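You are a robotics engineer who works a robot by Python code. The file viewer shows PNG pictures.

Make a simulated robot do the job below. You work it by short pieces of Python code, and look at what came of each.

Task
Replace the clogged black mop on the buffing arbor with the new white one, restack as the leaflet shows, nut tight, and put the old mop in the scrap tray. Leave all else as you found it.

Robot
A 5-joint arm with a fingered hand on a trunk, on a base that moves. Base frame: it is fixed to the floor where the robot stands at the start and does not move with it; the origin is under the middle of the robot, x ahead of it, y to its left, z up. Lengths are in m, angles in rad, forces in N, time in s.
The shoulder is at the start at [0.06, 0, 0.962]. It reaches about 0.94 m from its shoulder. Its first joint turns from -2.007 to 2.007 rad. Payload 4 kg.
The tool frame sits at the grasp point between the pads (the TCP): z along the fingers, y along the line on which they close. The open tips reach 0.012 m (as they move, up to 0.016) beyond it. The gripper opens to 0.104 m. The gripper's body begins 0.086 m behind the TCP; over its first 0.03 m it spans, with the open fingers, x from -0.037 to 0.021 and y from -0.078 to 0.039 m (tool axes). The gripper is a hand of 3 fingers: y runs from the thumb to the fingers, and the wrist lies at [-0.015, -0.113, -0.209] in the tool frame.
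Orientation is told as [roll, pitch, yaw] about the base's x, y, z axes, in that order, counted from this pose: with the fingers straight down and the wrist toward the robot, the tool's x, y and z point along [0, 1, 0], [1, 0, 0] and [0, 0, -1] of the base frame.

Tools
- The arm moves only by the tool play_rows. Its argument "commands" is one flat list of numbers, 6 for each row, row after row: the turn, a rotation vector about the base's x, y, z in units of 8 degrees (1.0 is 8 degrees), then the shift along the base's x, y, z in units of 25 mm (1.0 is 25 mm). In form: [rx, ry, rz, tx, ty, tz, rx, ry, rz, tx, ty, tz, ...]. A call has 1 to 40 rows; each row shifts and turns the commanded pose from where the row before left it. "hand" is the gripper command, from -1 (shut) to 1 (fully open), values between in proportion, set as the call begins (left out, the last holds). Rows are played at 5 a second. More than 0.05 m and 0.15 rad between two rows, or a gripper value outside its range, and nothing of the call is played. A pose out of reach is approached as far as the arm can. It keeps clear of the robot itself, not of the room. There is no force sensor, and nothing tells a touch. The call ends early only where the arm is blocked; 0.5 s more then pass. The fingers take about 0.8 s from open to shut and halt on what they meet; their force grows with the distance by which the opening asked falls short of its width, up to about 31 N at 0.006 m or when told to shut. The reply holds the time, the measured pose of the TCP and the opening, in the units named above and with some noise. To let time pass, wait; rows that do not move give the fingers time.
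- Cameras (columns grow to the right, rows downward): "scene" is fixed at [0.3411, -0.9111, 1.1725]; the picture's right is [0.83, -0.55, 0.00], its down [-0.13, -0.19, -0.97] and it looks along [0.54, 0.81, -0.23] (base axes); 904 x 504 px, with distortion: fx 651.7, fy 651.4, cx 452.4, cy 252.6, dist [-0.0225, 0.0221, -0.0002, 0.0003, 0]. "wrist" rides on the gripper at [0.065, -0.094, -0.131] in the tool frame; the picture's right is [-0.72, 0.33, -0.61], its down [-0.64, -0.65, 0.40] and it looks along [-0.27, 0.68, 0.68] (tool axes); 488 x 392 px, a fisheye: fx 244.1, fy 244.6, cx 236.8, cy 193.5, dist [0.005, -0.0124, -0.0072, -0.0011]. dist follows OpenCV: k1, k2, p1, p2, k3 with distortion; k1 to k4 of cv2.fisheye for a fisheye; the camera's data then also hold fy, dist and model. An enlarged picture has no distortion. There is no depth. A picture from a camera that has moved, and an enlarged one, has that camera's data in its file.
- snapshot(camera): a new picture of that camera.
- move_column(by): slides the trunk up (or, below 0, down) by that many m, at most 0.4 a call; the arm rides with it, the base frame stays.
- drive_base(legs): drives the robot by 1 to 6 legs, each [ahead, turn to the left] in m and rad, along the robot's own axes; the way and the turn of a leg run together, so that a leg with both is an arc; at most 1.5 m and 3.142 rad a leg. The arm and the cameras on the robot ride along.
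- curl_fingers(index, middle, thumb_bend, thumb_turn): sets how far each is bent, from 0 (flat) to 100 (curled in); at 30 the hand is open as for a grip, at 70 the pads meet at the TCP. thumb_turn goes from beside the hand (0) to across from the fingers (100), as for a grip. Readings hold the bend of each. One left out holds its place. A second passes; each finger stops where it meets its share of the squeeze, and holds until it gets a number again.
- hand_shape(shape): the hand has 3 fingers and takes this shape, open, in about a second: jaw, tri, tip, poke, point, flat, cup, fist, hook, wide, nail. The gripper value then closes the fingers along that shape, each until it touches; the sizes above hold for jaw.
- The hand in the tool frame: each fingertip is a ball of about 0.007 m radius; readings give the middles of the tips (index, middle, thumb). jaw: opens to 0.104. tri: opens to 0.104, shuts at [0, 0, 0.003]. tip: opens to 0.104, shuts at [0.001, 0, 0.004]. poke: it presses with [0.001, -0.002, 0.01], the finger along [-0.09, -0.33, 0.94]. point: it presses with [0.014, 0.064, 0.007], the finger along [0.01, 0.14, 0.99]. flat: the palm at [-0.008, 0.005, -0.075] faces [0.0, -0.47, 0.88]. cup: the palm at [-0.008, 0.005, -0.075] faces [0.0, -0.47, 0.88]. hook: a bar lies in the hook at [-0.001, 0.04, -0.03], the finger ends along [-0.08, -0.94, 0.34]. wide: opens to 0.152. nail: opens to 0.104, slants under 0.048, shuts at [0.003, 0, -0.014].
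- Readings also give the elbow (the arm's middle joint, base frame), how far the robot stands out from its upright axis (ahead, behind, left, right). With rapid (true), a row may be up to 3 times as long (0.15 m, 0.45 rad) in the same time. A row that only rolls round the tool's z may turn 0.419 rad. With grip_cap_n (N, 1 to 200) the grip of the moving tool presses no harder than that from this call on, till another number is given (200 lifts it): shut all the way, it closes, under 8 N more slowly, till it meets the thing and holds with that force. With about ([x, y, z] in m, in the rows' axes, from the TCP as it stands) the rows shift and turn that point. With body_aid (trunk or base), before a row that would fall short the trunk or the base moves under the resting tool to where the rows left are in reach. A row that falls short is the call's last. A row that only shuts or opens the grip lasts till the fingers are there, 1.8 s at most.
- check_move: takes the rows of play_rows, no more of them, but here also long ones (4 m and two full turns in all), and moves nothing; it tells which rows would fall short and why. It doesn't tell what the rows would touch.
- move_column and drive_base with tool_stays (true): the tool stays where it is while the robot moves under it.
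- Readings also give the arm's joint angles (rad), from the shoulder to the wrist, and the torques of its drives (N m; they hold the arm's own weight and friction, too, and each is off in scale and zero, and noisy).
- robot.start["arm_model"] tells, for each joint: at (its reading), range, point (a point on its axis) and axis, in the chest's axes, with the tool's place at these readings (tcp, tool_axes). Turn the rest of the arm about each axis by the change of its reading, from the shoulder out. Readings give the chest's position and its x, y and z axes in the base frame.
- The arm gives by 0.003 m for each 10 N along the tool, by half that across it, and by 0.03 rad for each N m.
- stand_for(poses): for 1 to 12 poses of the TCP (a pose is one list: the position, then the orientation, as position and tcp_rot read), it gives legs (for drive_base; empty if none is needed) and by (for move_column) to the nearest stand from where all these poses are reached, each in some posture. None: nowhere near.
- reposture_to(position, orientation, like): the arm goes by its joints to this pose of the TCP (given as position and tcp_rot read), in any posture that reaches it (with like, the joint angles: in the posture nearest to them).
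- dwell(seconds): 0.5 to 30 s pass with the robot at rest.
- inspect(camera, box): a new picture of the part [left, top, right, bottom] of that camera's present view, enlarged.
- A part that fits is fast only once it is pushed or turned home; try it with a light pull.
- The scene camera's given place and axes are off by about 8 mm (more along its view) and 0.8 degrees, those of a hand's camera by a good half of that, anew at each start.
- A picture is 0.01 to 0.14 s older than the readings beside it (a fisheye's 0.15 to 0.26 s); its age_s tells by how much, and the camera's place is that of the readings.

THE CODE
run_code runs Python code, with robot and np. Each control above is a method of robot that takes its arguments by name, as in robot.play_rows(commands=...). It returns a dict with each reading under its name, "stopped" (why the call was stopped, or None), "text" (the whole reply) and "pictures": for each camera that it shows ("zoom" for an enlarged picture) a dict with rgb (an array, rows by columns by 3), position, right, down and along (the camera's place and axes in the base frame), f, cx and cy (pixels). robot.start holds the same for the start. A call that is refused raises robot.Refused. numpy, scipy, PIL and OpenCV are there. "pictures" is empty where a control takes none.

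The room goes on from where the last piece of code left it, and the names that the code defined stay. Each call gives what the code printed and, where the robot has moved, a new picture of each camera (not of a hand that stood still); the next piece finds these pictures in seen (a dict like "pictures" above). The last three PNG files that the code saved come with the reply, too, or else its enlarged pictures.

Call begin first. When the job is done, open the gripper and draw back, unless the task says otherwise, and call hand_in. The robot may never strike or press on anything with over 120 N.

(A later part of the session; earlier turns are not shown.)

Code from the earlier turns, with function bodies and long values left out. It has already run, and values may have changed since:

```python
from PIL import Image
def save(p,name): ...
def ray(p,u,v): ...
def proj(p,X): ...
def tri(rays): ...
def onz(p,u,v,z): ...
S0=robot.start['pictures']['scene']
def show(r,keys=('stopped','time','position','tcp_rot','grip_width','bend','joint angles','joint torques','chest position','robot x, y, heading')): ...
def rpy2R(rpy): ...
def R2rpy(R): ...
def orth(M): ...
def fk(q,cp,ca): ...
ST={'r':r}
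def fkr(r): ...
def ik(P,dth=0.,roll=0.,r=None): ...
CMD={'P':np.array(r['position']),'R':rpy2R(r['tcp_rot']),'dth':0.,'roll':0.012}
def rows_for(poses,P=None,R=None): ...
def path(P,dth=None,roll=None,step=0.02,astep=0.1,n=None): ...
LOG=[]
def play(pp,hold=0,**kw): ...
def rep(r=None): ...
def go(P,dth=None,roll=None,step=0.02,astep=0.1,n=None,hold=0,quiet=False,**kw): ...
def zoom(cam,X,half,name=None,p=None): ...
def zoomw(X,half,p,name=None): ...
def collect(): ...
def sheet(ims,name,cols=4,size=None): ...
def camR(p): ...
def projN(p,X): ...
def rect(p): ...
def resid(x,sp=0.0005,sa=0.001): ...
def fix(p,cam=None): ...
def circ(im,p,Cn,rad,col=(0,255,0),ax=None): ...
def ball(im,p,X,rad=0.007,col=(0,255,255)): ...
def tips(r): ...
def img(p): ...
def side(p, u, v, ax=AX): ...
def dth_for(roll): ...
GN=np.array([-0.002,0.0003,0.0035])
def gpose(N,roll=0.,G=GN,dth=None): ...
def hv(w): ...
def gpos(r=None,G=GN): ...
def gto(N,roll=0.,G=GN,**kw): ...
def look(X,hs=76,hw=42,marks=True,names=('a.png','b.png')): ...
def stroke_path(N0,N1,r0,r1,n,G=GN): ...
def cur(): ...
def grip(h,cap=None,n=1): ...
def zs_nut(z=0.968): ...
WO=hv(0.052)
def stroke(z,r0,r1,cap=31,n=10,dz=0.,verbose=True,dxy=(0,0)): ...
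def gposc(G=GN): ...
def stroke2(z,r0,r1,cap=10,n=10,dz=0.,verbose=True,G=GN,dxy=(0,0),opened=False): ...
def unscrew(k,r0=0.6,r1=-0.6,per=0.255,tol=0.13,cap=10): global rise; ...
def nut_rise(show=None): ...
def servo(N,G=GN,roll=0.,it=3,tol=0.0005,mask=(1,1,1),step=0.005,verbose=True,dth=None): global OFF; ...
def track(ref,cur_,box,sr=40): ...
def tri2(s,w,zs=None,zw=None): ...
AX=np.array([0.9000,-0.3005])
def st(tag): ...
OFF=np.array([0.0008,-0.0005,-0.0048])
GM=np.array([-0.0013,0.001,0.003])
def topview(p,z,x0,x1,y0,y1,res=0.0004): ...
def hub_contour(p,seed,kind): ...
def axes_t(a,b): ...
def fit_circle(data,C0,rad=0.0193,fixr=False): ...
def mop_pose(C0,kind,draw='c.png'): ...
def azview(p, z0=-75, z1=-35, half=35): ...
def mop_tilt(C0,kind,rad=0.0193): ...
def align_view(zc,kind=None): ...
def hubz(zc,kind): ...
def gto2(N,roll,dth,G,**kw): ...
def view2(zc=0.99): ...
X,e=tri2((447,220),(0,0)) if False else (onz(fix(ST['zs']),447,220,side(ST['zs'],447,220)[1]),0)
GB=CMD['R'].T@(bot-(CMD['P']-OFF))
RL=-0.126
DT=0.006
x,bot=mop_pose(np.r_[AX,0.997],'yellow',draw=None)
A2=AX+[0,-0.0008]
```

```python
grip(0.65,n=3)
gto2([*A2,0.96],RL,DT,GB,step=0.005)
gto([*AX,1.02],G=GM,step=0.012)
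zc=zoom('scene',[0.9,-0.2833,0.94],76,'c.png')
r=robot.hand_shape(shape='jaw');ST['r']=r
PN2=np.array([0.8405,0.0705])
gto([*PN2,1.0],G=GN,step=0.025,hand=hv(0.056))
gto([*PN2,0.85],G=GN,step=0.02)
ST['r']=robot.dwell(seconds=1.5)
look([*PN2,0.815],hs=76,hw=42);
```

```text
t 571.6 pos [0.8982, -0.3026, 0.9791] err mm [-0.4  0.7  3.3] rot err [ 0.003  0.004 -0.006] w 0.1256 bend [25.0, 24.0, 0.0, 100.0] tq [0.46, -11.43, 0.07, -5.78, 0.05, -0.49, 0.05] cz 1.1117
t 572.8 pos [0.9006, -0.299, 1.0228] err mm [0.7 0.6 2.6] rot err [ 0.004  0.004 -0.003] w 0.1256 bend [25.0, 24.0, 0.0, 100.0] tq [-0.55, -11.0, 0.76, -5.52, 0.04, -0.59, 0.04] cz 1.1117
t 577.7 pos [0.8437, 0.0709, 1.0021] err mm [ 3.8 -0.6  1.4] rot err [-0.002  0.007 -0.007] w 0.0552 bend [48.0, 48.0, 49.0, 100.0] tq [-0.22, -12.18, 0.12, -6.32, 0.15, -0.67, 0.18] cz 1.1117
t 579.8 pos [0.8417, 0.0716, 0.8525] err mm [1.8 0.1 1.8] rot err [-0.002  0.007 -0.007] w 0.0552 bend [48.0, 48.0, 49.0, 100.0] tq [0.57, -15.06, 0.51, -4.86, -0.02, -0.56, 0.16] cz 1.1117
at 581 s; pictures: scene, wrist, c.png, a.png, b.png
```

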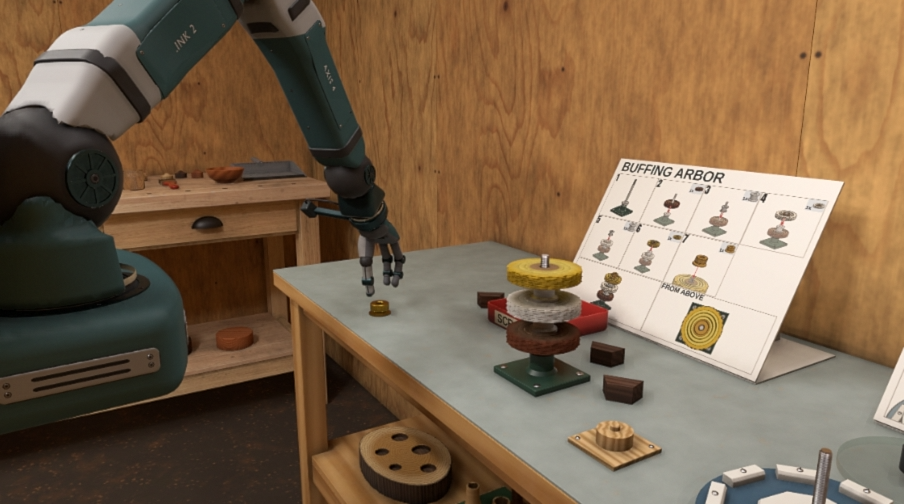

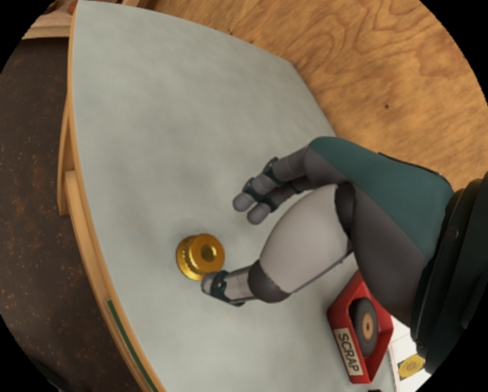

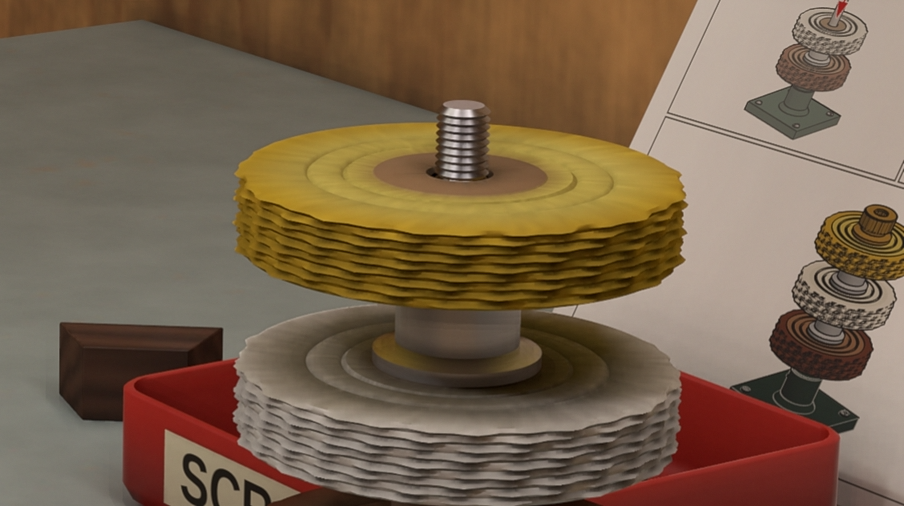

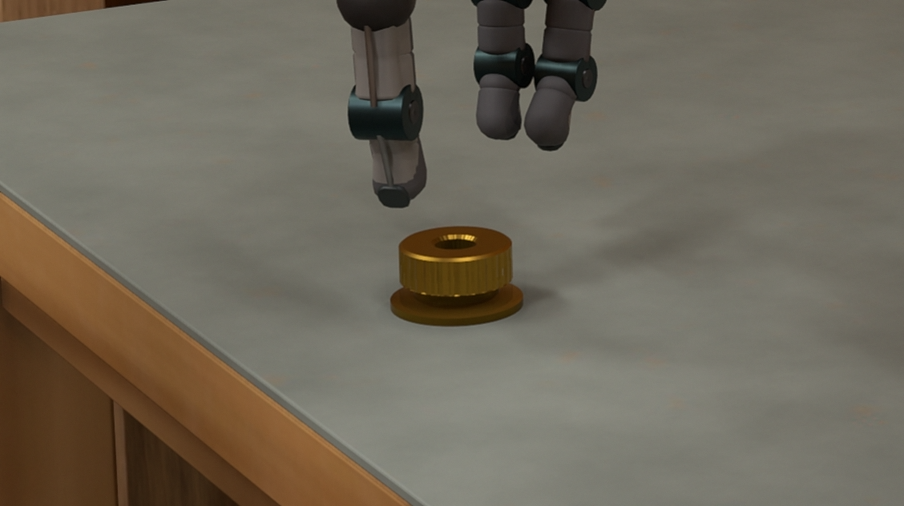

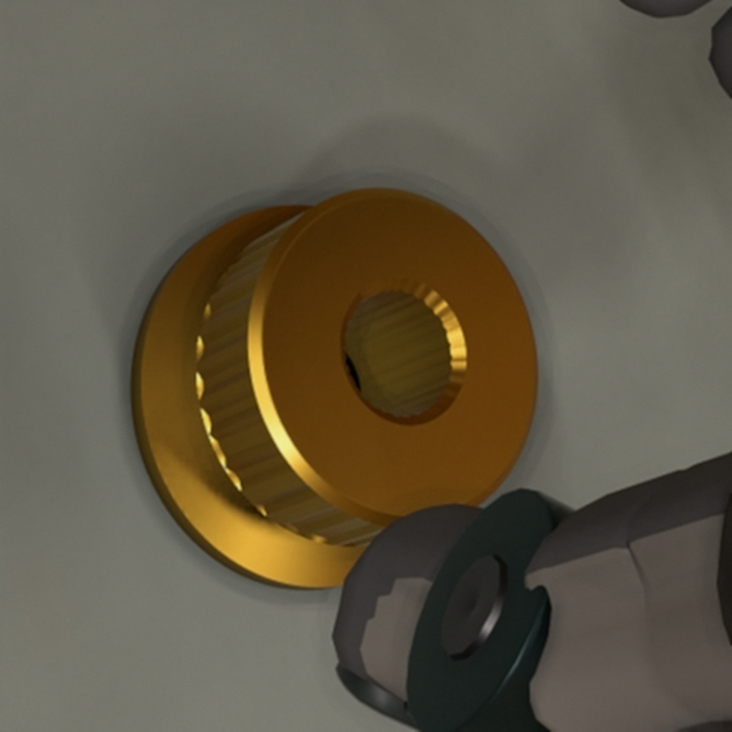

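```python
X,e=tri2((455,241),(404,351));print(X,e)
PN2=np.array([0.8395,0.0703])
gto([*PN2,0.828],G=GN,step=0.008);e1=gpos()-[*PN2,0.828]
gto([*PN2,0.8135],G=GN,step=0.004);e2=gpos()-[*PN2,0.8135];print(e1,e2)
look([*PN2,0.815],hs=76,hw=60);
im=img(ST['zs'])
for T in tips(ST['r']): ball(im,fix(ST['zs']),T)
Image.fromarray(im).save('a.png')
```

```text
[0.8395 0.0686 0.8187] 0.6
t 582.2 pos [0.839, 0.0717, 0.8306] err mm [0.1 0.4 1.9] rot err [-0.002  0.007 -0.007] w 0.0552 bend [48.0, 48.0, 49.0, 100.0] tq [-0.09, -14.75, 0.17, -3.89, 0.12, -0.71, 0.08] cz 1.1117
t 583.3 pos [0.8406, 0.0714, 0.8159] err mm [1.7 0.1 1.7] rot err [-0.002  0.011 -0.003] w 0.0552 bend [48.0, 48.0, 49.0, 100.0] tq [-0.08, -14.6, 0.01, -4.85, 0.04, -0.66, 0.08] cz 1.1117
[ 0.0008 -0.0001 -0.0009] [ 0.0024 -0.0004 -0.0011]
at 583 s; pictures: scene, wrist, b.png, a.png
```

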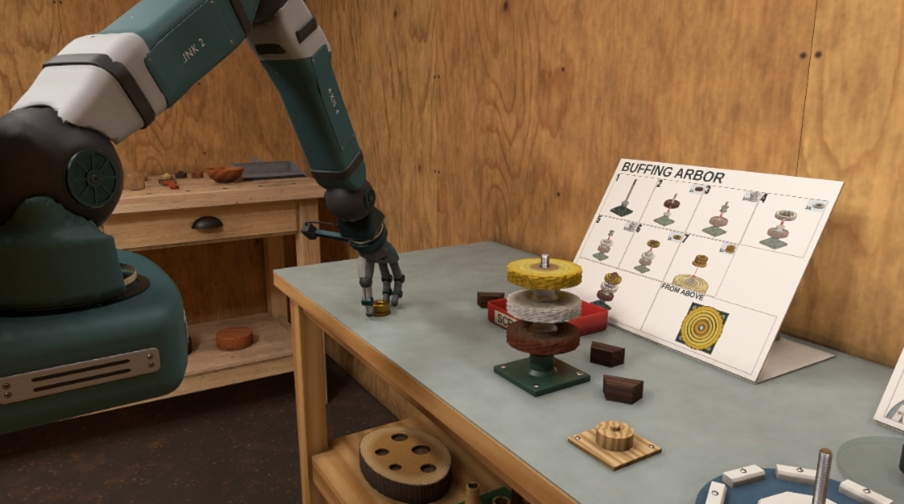

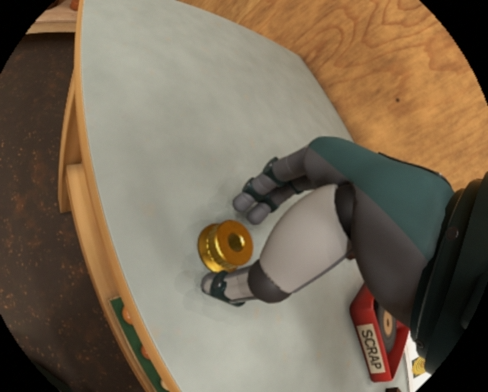

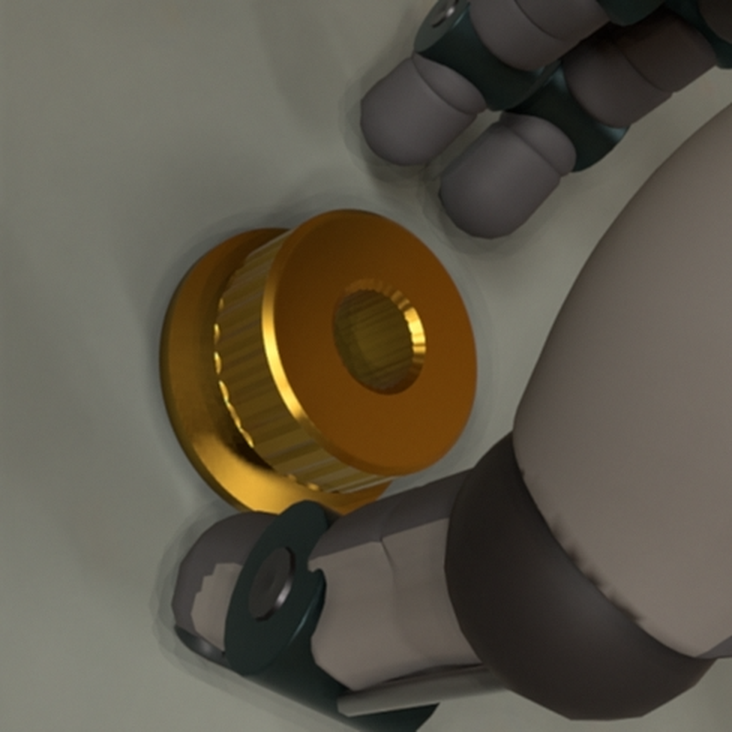

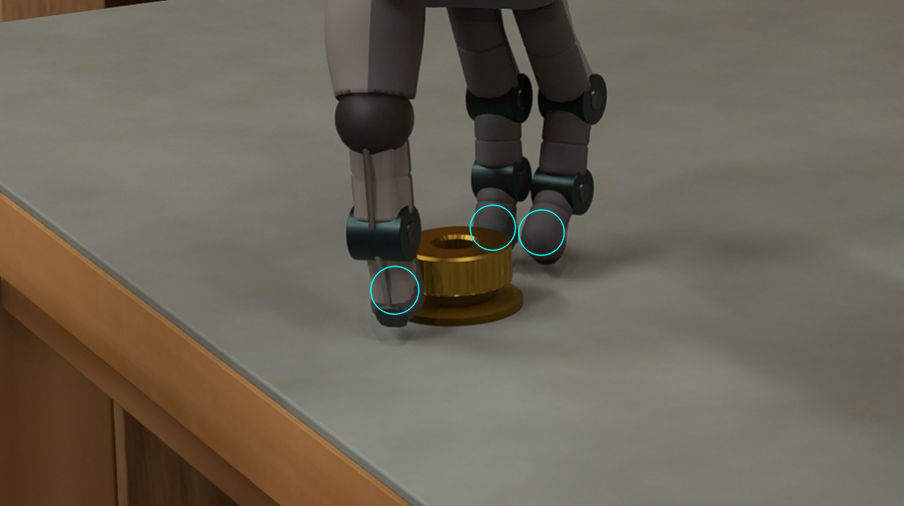

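```python
OFF[0]-=0.0012
PN2=np.array([0.839,0.0698])
gto([*PN2,0.8135],G=GN,step=0.004);print(gpos())
r=grip(-1,cap=7,n=3);rep();print(r['fingertips'])
gto([*PN2,0.83],G=GN,step=0.004)
zz=zoom('scene',[*PN2,0.83],76,'c.png',p=fix(S0))
if 0.02<ST['r']['grip_width']<0.036:
    gto([*PN2,1.01],G=GN,step=0.015)
    gto([*AX,1.008],G=GN,step=0.018)
    gto([*AX,0.993],G=GN,step=0.004);print(gpos(),ST['r']['fingertips'])
    view2(0.985)
```

```text
t 583.9 pos [0.838, 0.0709, 0.8169] err mm [0.8 0.1 2.7] rot err [-0.001  0.009 -0.004] w 0.0552 bend [48.0, 48.0, 49.0, 100.0] tq [-0.11, -14.62, -0.08, -4.66, 0.1, -0.54, 0.11] cz 1.1117
[0.8393 0.0694 0.8134]
t 586.2 pos [0.8381, 0.071, 0.8166] err mm [0.9 0.2 2.4] rot err [-0.001  0.009 -0.004] w 0.0292 bend [60.0, 60.0, 57.0, 100.0] tq [0.15, -14.63, 0.08, -4.78, 0.07, -0.74, 0.17] cz 1.1116
[[0.0054, 0.0201, 0.0031], [-0.0113, 0.0202, 0.0042], [-0.0001, -0.0247, 0.0033]]
t 587.6 pos [0.8385, 0.0702, 0.8329] err mm [ 1.3 -0.6  2.2] rot err [-0.003  0.006 -0.005] w 0.0271 bend [60.0, 60.0, 58.0, 100.0] tq [-0.05, -15.6, 0.41, -5.26, 0.05, -0.64, 0.13] cz 1.1117
t 590.5 pos [0.8373, 0.0719, 1.0121] err mm [0.1 1.1 1.4] rot err [ 0.001  0.006 -0.005] w 0.0272 bend [60.0, 61.0, 58.0, 100.0] tq [0.09, -12.73, -0.23, -7.03, 0.09, -0.7, 0.03] cz 1.1116
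t 595.2 pos [0.9011, -0.2984, 1.0111] err mm [1.7 0.6 2.4] rot err [ 0.003 -0.    -0.004] w 0.028 bend [60.0, 61.0, 58.0, 100.0] tq [0.47, -10.73, 0.0, -7.06, 0.03, -0.62, 0.06] cz 1.1117
t 596.4 pos [0.9001, -0.299, 0.9954] err mm [ 0.7 -0.   1.7] rot err [ 0.003  0.002 -0.002] w 0.0275 bend [60.0, 60.0, 58.0, 100.0] tq [-0.15, -11.48, 0.36, -6.61, 0.06, -0.79, 0.21] cz 1.1117
[ 0.9002 -0.301   0.9919] [[0.0054, 0.0201, 0.0031], [-0.0113, 0.0202, 0.0042], [-0.0002, -0.0236, 0.0032]]
at 596 s; pictures: scene, wrist, c.png, b.png, a.png
```

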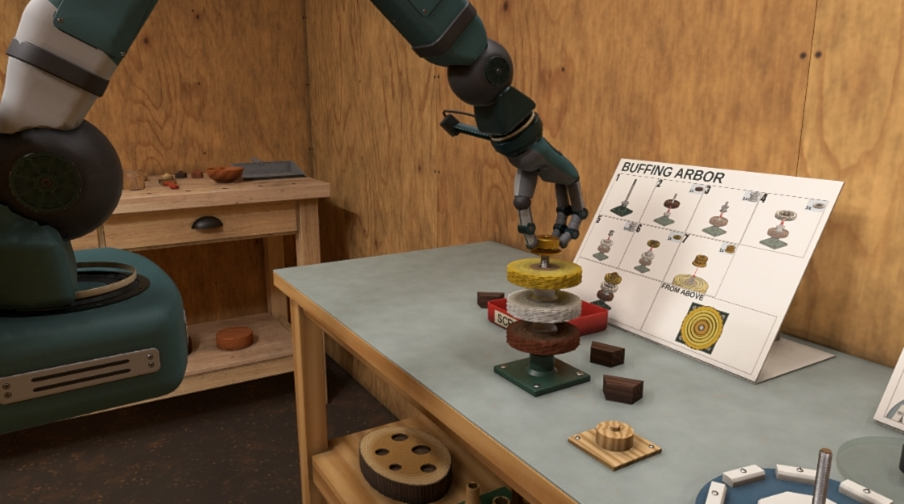

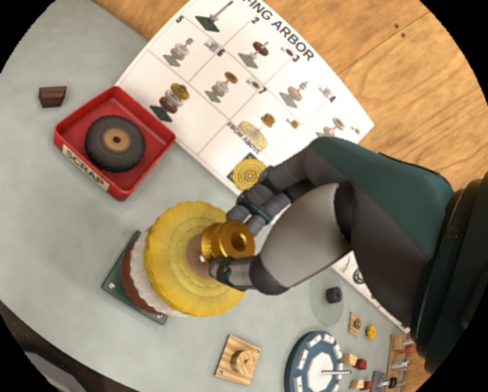

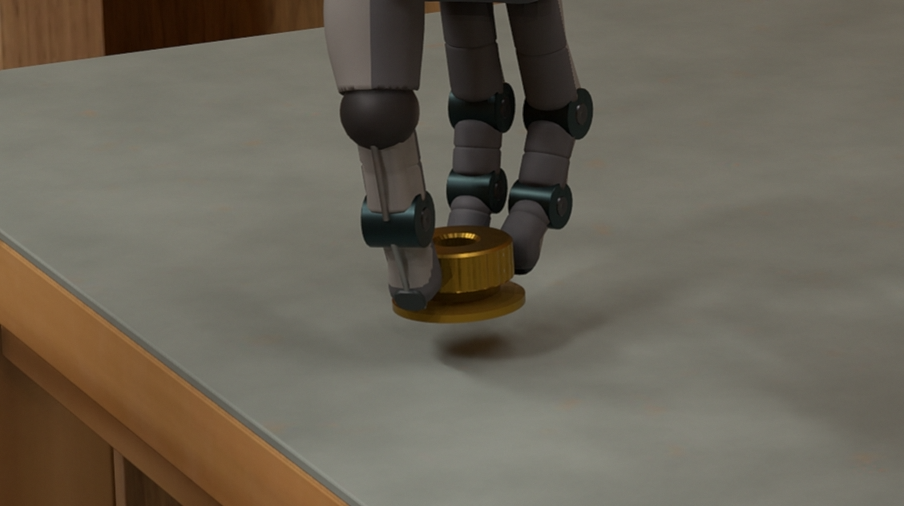

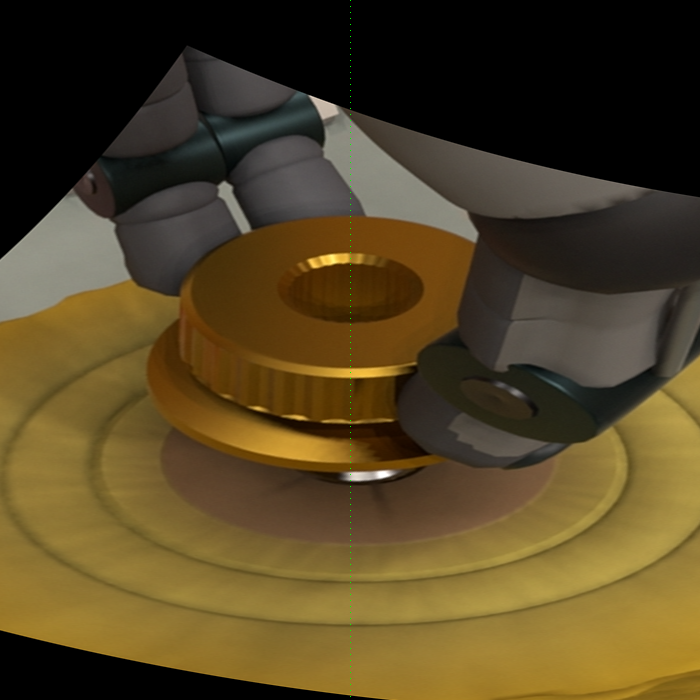

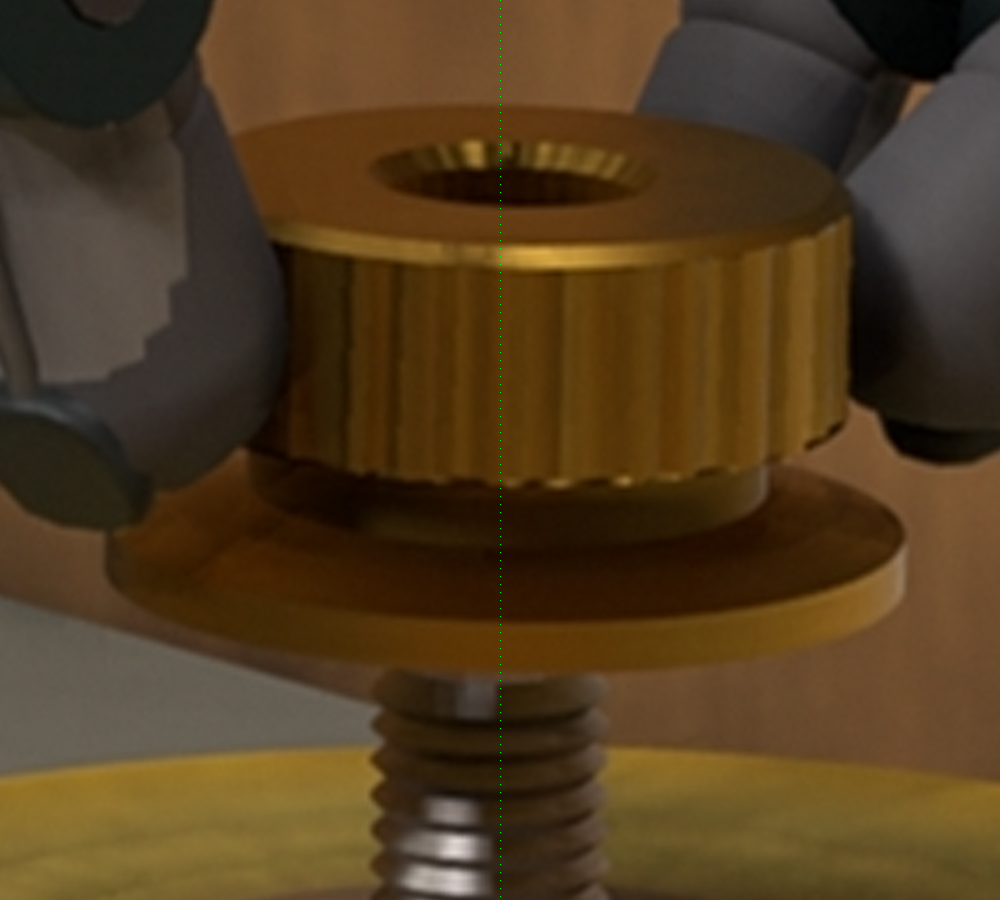

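```python
bot=np.r_[AX+[0.0009,-0.0002],0.9763]
GB=CMD['R'].T@(bot-(CMD['P']-OFF));print(GB)
RL=-0.022;DT=-0.014
for z in (0.9745,0.971,0.968,0.965,0.9632):
    r=gto2([*AX,z],RL,DT,GB,step=0.0012,quiet=True);print(z,gpos(G=GB),nut_rise(),r['joint torques'])
    if r['stopped'] or r['joint torques'][1]>-9: break
view2(0.972)
```

```text
[-0.0021  0.0012  0.0202]
0.9745 [ 0.8997 -0.3009  0.9736] (18.54, 11, 0.8) [-0.51, -11.23, 0.42, -6.56, 0.05, -0.73, 0.04]
0.971 [ 0.901  -0.2995  0.9704] (15.17, 7, 0.81) [-0.53, -11.56, 0.88, -6.58, 0.01, -0.78, 0.11]
0.968 [ 0.9009 -0.3     0.9671] (12.48, 4, 0.77) [-0.58, -11.66, 0.26, -6.7, 0.02, -0.87, 0.15]
0.965 [ 0.8998 -0.3006  0.9647] (9.1, 7, 0.77) [-0.61, -11.17, 0.6, -6.5, 0.06, -0.88, 0.12]
0.9632 [ 0.9011 -0.3012  0.9623] (7.09, 9, 0.81) [-0.06, -10.81, 0.63, -7.55, 0.12, -0.9, 0.21]
at 601 s; pictures: scene, wrist, b.png, a.png
```

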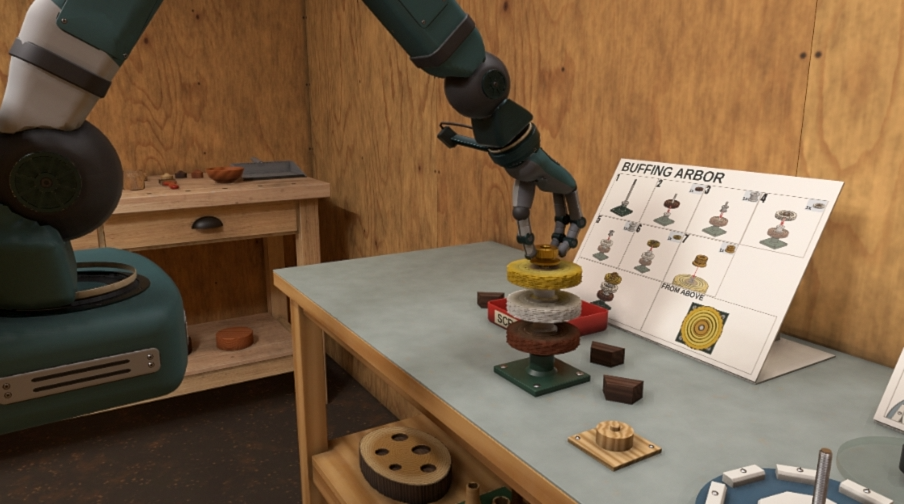

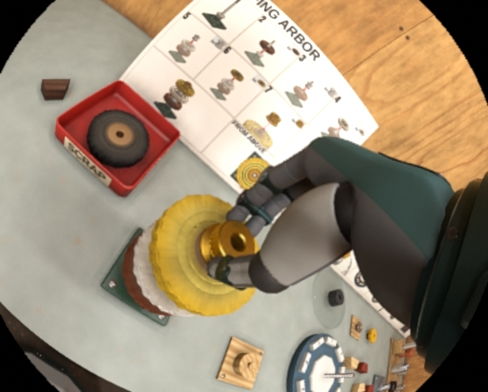

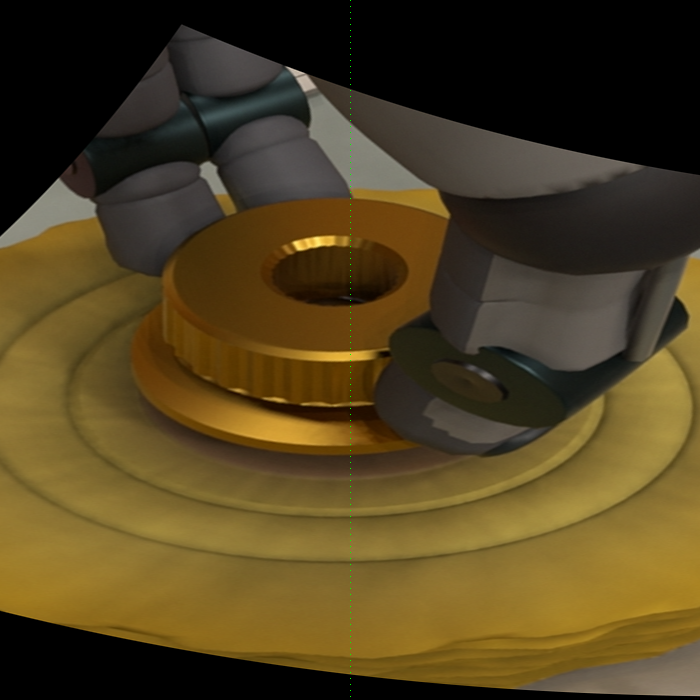

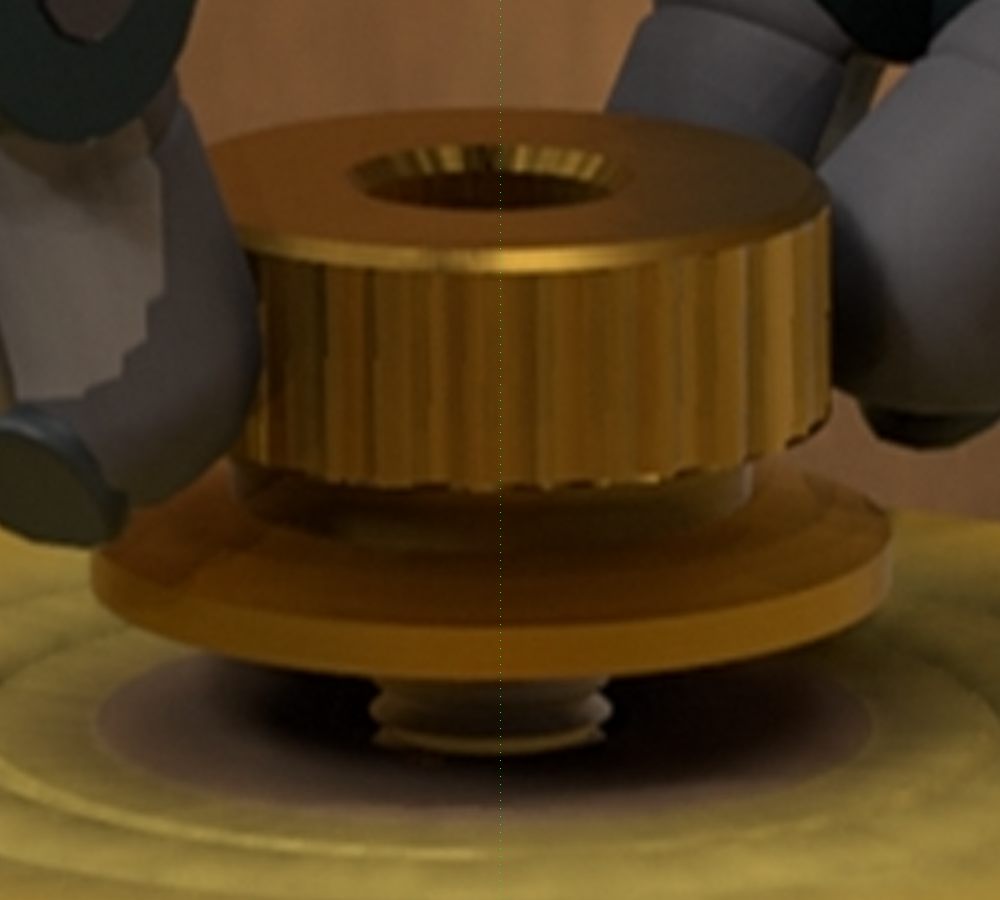

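```python
r=gto2([*AX,0.9618],RL,DT,GB,step=0.001,quiet=True);print(gpos(G=GB),nut_rise(),r['joint torques'])
N0=gposc(GN);print(N0)
r=play(stroke_path(N0,N0-[0,0,0.0005],CMD['roll'],0.3,6));rep();print(nut_rise())
r=play(stroke_path(N0-[0,0,0.0005],N0-[0,0,0.001],0.3,0.55,5));rep();print(nut_rise('c.png'))
grip(WO,n=2);print(nut_rise())
view2(0.972)
```

```text
[ 0.9012 -0.3012  0.9622] (7.09, 9, 0.82) [-0.57, -11.02, -0.54, -6.71, 0.09, -0.93, 0.15]
[ 0.8989 -0.3001  0.9785]
t 602.6 pos [0.9003, -0.2993, 0.9822] err mm [ 1.7 -0.1  3.3] rot err [-0.001  0.003  0.001] w 0.0264 bend [61.0, 60.0, 59.0, 100.0] tq [0.22, -11.0, 0.21, -6.14, 0.06, -0.67, 0.19] cz 1.1117
(7.22, -12, 0.5)
t 604.1 pos [0.9005, -0.3013, 0.9812] err mm [ 1.9 -1.4  2.6] rot err [-0.001 -0.001 -0.001] w 0.0267 bend [60.0, 60.0, 59.0, 100.0] tq [0.87, -9.22, 0.17, -5.11, 0.1, -0.35, 0.1] cz 1.1117
(6.91, 1, 0.87)
(6.92, 1, 0.86)
at 605 s; pictures: scene, wrist, c.png, b.png, a.png
```

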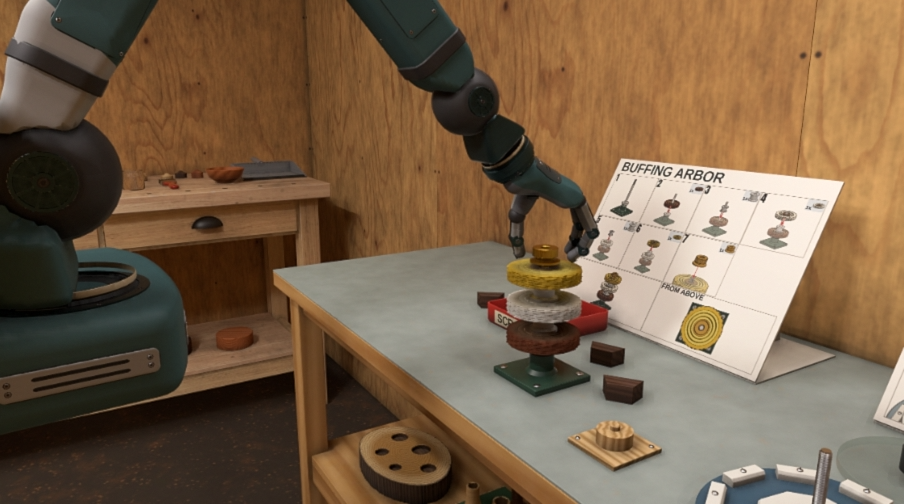

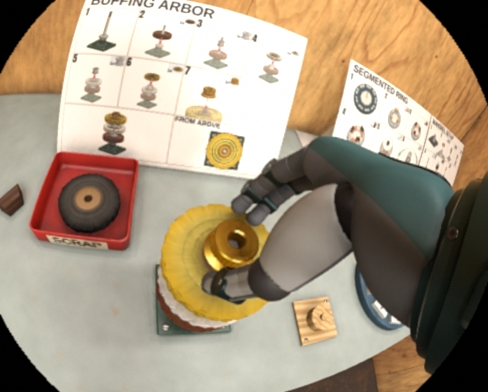

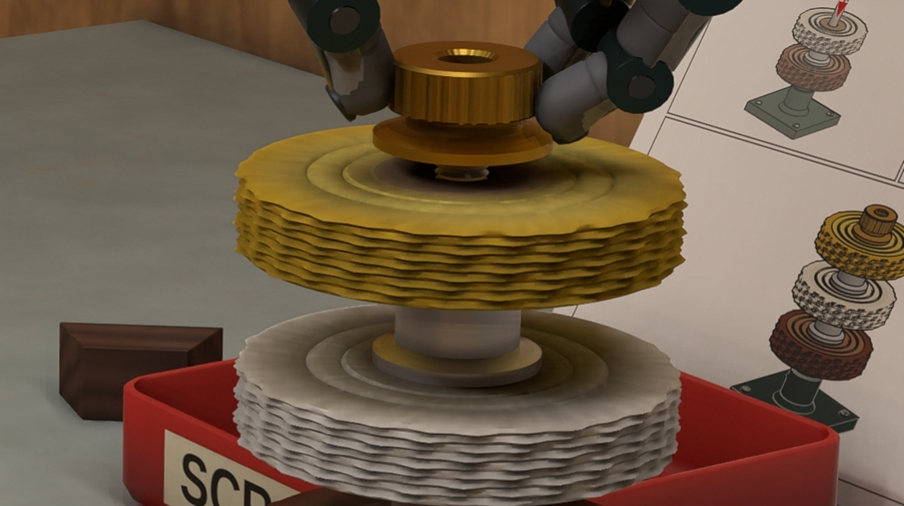

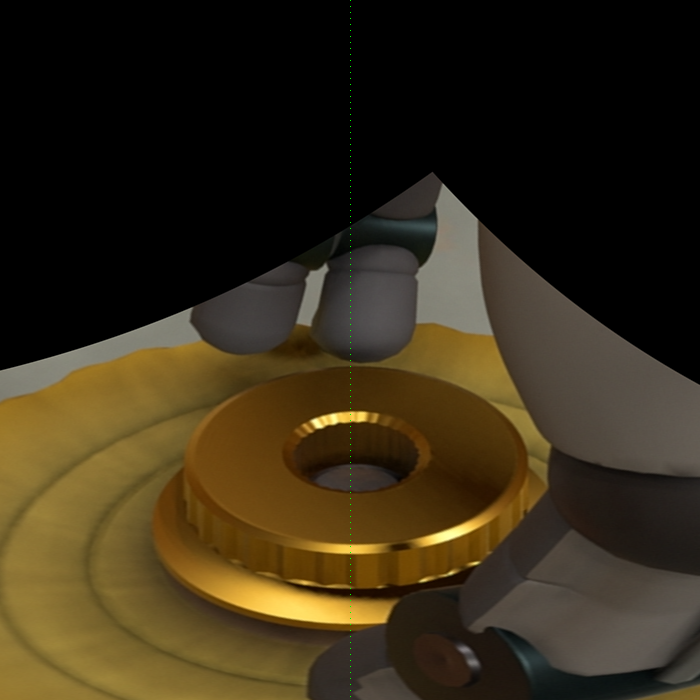

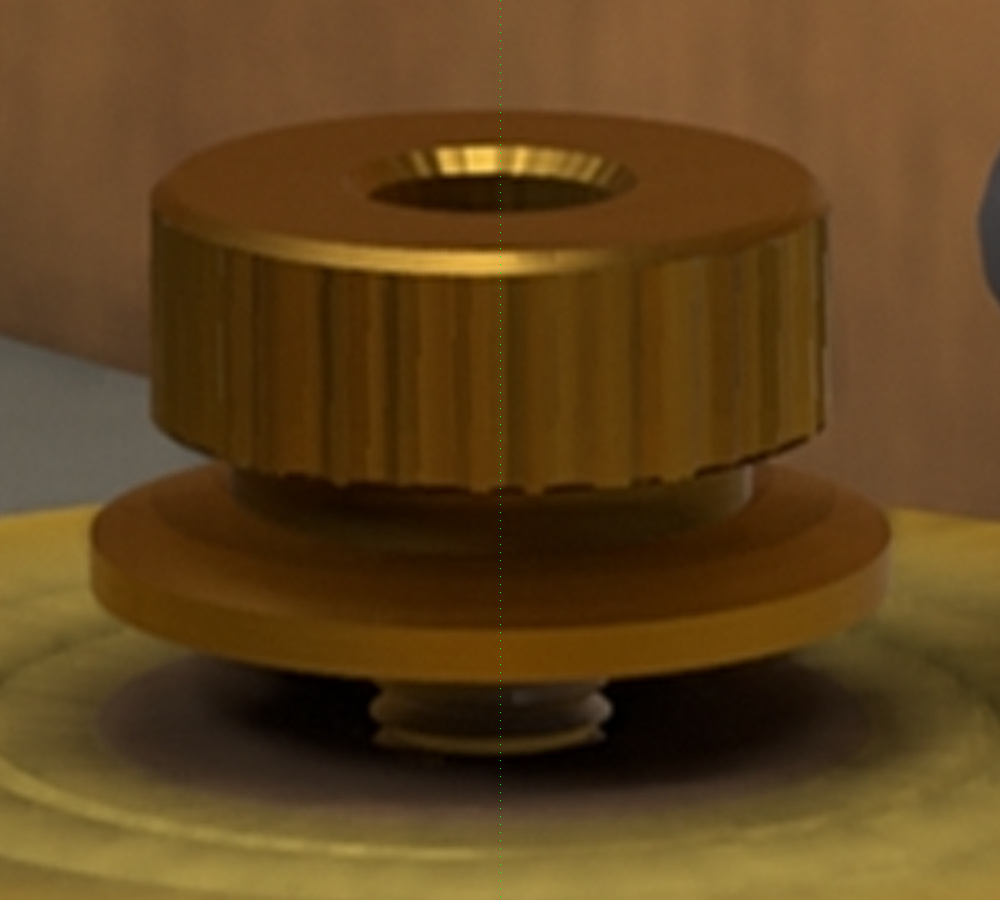

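```python
rise=6.9;ZG=0.9695
def screw(k,r0=-0.6,r1=0.6,per=0.255,cap=10,stop_rise=1.0,check=True):
    global rise,OFF
    for i in range(k):
        z=ZG+rise/1000
        n0=len(LOG)
        r=stroke2(z,r0,r1,cap=cap,dz=-per/1000)
        if r['stopped']:return False
        c,rr=LOG[n0];e=gpos(rr)-(c['P']-OFF+c['R']@GN);OFF=OFF-0.25*e
        m=nut_rise('a.png');print(m)
        ok=abs(m[0]-rise+per)<0.14 and abs(m[1])<=4 and m[2]>0.75
        if m[2]>0.75: rise=m[0]
        if check and not ok: print('CHECK');return False
        if rise<stop_rise: break
    return True
screw(4);print(OFF)
```

```text
pre [ 1.8 -0.9 -1.7] end [ 0.9 -2.5  0.9] w 0.0303 0.0289 tq -0.09 -9.3 0.21 t 611.8 (6.71, -1, 0.88)
pre [ 0.3  0.7 -0.5] end [ 1.3 -0.7  1.1] w 0.0272 0.0274 tq 0.04 -9.13 0.15 t 619.6 (6.46, 3, 0.87)
pre [ 0.4  0.9 -1.5] end [-0.1 -0.8  2. ] w 0.029 0.0269 tq -0.57 -9.9 0.17 t 627.0 (6.25, 2, 0.86)
pre [ 1.3 -1.2  0.7] end [ 0.2 -0.2  1.4] w 0.0284 0.0276 tq -1.0 -8.67 0.16 t 634.6 (6.05, 0, 0.87)
[-0.0014 -0.0004 -0.0021]
at 635 s; pictures: scene, wrist, a.png
```

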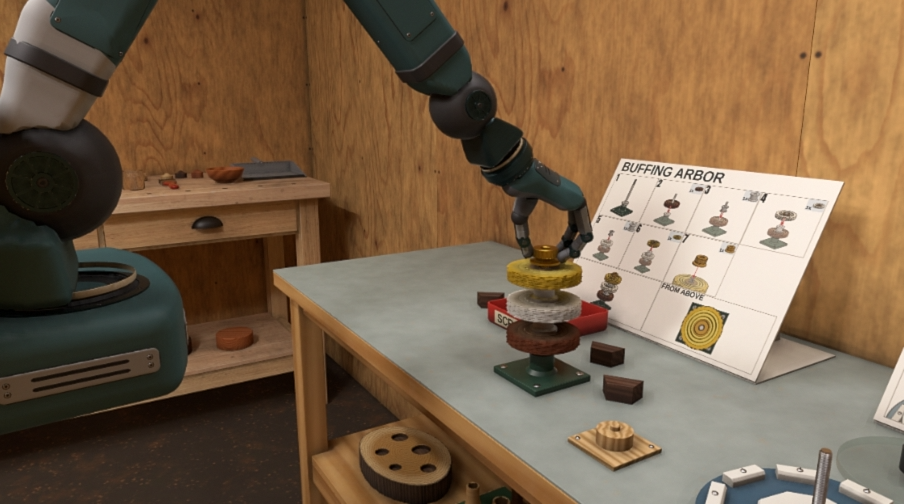

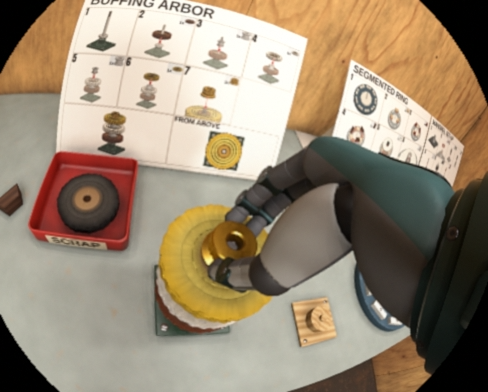

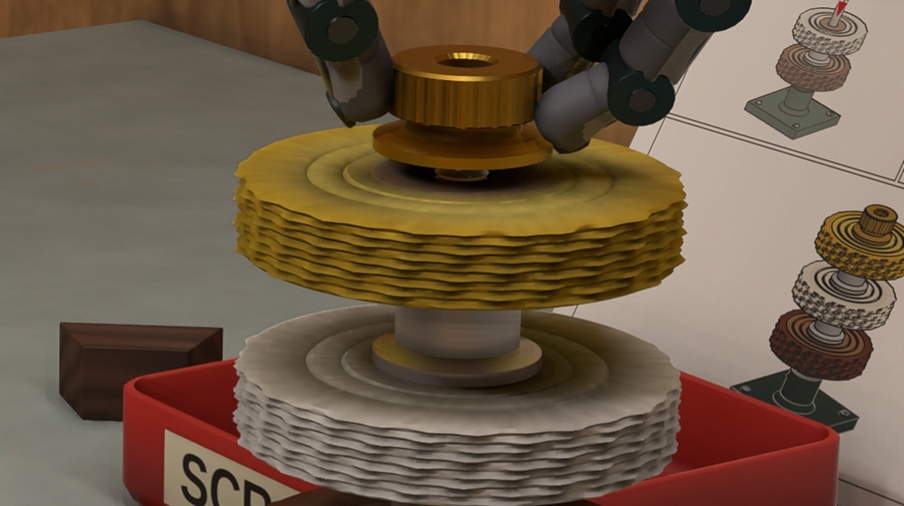

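```python
ZG=0.970
screw(13,per=0.225);print(OFF)
```

```text
pre [-0.4  0.8 -0. ] end [-0.4 -2.8  1.1] w 0.0248 0.0248 tq 0.83 -10.06 0.2 t 642.2 (5.81, 0, 0.89)
pre [-0.4 -2.1 -0.1] end [-0.8 -2.7  1.9] w 0.0276 0.0268 tq -0.4 -10.15 0.26 t 650.0 (5.56, 1, 0.89)
pre [0.3 0.9 0.2] end [ 0.3 -2.3  1.8] w 0.0276 0.0265 tq 0.24 -9.81 0.22 t 657.8 (5.33, 1, 0.88)
pre [-0.3  1.2  0.2] end [ 0.2 -1.2  1.1] w 0.0288 0.0265 tq -0.44 -9.93 0.2 t 665.6 (5.1, 0, 0.88)
pre [ 1.2  0.1 -1.2] end [ 2.2 -3.4  0.8] w 0.0282 0.0277 tq -0.41 -9.03 0.14 t 673.2 (4.86, 0, 0.91)
pre [ 1.3 -1.2 -0.1] end [-0.9 -1.6  1.7] w 0.0287 0.0272 tq -1.12 -10.62 0.25 t 681.1 (4.61, 1, 0.91)
pre [ 2.2 -0.1 -2.2] end [-0.5 -2.2  2.3] w 0.0279 0.0284 tq -2.05 -10.39 0.27 t 688.6 (4.39, 0, 0.92)
pre [-0.2  0.5 -0.4] end [-0.8 -1.3  0.9] w 0.0313 0.0289 tq 1.57 -11.62 0.2 t 696.2 (4.15, 2, 0.91)
pre [0.6 1.  0.6] end [ 0.5 -1.9  1.6] w 0.0283 0.027 tq -0.45 -9.38 0.14 t 703.8 (3.9, 1, 0.9)
pre [-1.1 -0.6  0.3] end [ 0.2 -0.4  1.3] w 0.0269 0.0268 tq -1.06 -10.25 0.14 t 712.4 (3.68, 0, 0.9)
pre [ 1.3 -0.8 -0.4] end [-1.4 -1.3  0.6] w 0.0292 0.0276 tq -0.15 -11.29 0.27 t 720.5 (3.45, 0, 0.9)
pre [-1.4  0.  -0.2] end [-0.7  0.2  1.2] w 0.0286 0.0268 tq 1.6 -11.07 0.08 t 728.1 (3.23, -1, 0.9)
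pre [0.1 0.8 0.9] end [-0.  -1.   0.4] w 0.0254 0.0264 tq 0.05 -9.53 0.21 t 736.3 (2.96, 1, 0.91)
[-0.0022 -0.0006 -0.0015]
at 736 s; pictures: scene, wrist, a.png
```

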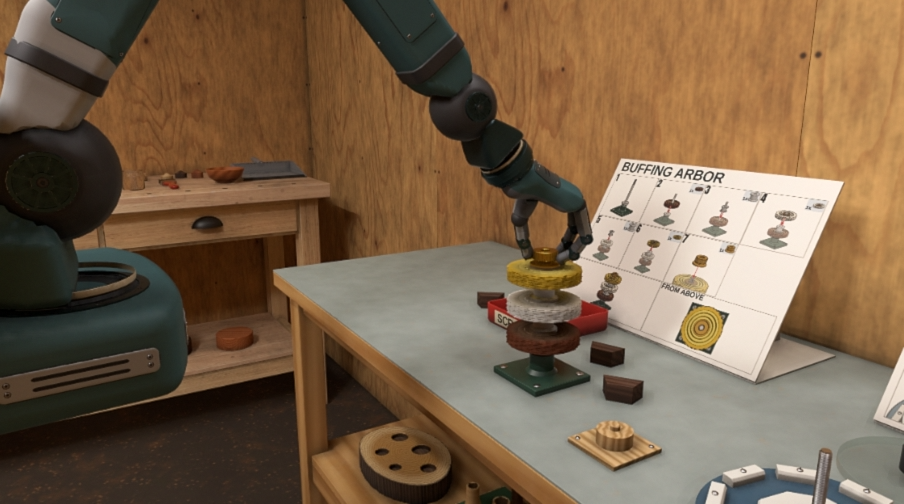

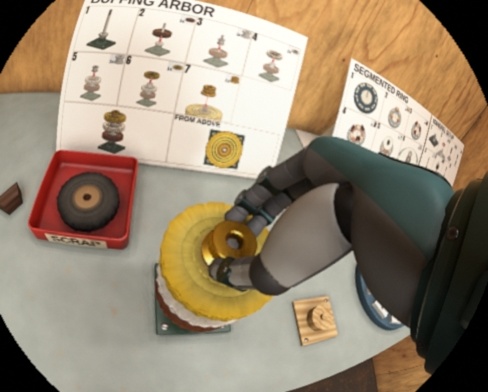

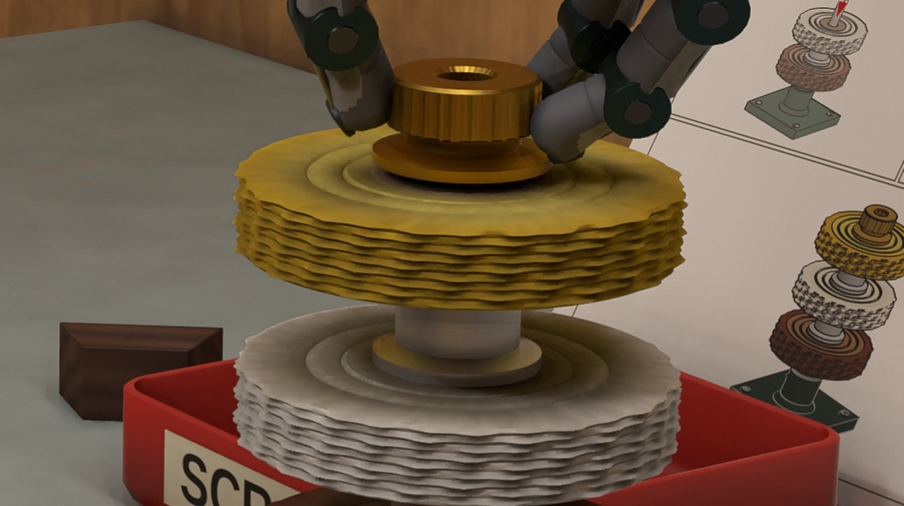

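```python
screw(13,per=0.225,stop_rise=0.6);print(OFF)
```

```text
pre [ 0.5 -1.9  0.4] end [-0.1 -1.3  2. ] w 0.0255 0.0252 tq -0.75 -8.35 0.22 t 744.9 (2.75, -3, 0.92)
pre [ 0.7  1.  -0.5] end [ 0.2 -2.3  0.6] w 0.0295 0.0271 tq 0.39 -10.06 0.23 t 752.9 (2.51, -2, 0.9)
pre [ 0.3 -1.6  0.1] end [-1.  -1.5  2.4] w 0.028 0.0262 tq -1.81 -10.27 0.35 t 760.6 (2.26, 1, 0.9)
pre [1.1 0.7 0.2] end [-0.3 -2.   1.3] w 0.0309 0.0268 tq -0.24 -9.63 0.22 t 768.3 (2.04, -3, 0.89)
pre [ 0.4 -0.7 -0.3] end [-0.2 -2.2  0.4] w 0.0281 0.0285 tq -1.94 -9.22 0.25 t 776.4 (1.8, -3, 0.9)
pre [-1.3 -0.   1.3] end [ 0.8 -0.2  1.8] w 0.0275 0.0253 tq -0.05 -10.28 0.11 t 785.1 (1.56, 1, 0.9)
pre [-0.4 -0.9 -0.3] end [-1.3 -1.9  0.4] w 0.0285 0.0284 tq 1.26 -9.84 0.12 t 793.7 (1.33, 0, 0.92)
pre [ 1.3  0.8 -1.1] end [ 0.5 -2.2  1.3] w 0.0288 0.027 tq 0.85 -9.45 0.13 t 801.9 (1.1, 0, 0.92)
pre [-0.7 -1.  -0.2] end [-0.6 -3.3  0.9] w 0.0273 0.0276 tq -1.34 -9.85 0.18 t 809.5 (0.86, 0, 0.92)
pre [-0.4  0.1 -0.2] end [-0.3 -1.4  1.5] w 0.0279 0.0259 tq -0.32 -9.96 0.19 t 817.2 (0.63, 1, 0.9)
pre [-0.4 -0.4 -1.7] end [-0.3 -1.   0.5] w 0.0295 0.0265 tq -0.19 -10.78 0.28 t 824.8 (0.42, -1, 0.9)
[-0.0025  0.0004 -0.0008]
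at 825 s; pictures: scene, wrist, a.png
```

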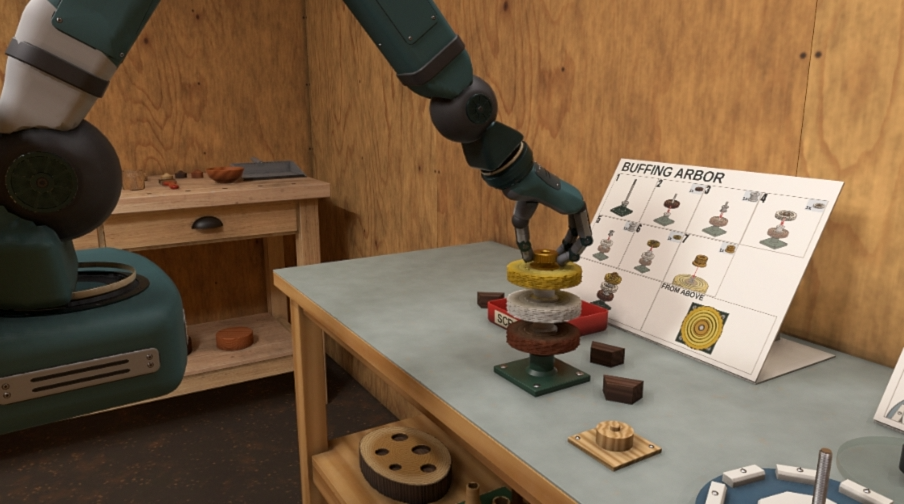

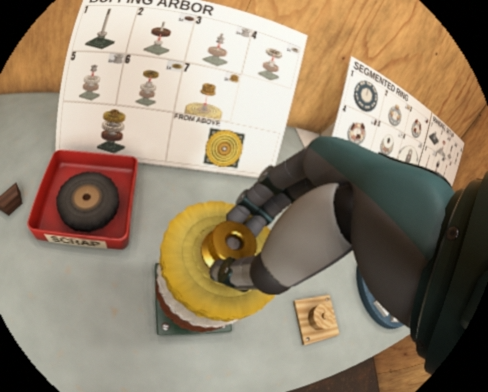

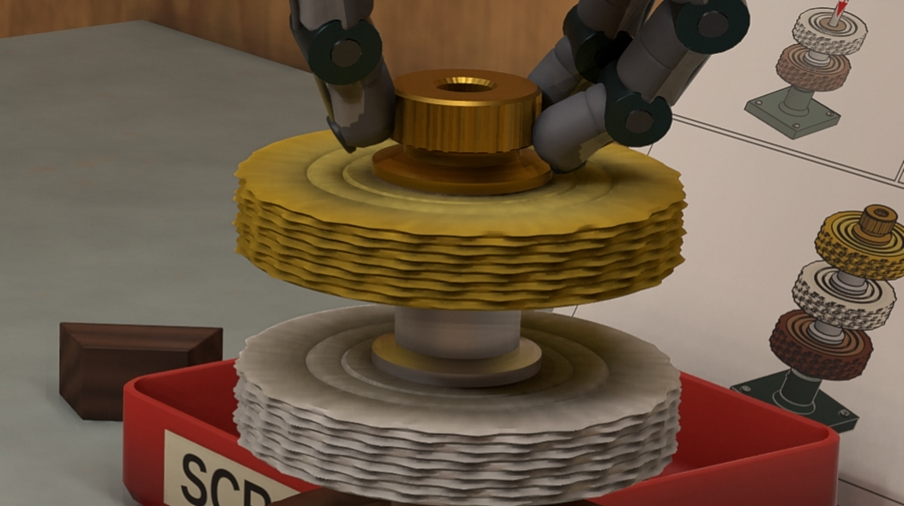

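```python
screw(4,per=0.1,stop_rise=-5,check=False);print(OFF)
```

```text
pre [ 0.6 -0.7  0.8] end [ 1.4 -1.3  1.2] w 0.0298 0.0255 tq 1.71 -10.34 0.05 t 832.9 (0.18, -1, 0.91)
pre [0.7 0.3 0.6] end [-0.1 -1.  -0.5] w 0.0276 0.0265 tq -0.1 -9.75 0.2 t 840.9 (-0.02, 1, 0.89)
pre [-0.4 -0.4  1. ] end [ 2.6 -1.1  2.8] w 0.0206 0.0122 tq -1.55 -8.3 0.19 t 848.5 (-0.09, 0, 0.9)
pre [ 0.2 -0.4  0.1] end [2.  2.4 3.1] w 0.0237 0.0206 tq 4.97 -6.44 0.03 t 856.2 (-0.08, -3, 0.86)
[-0.0028  0.0007 -0.0015]
at 856 s; pictures: scene, wrist, a.png
```

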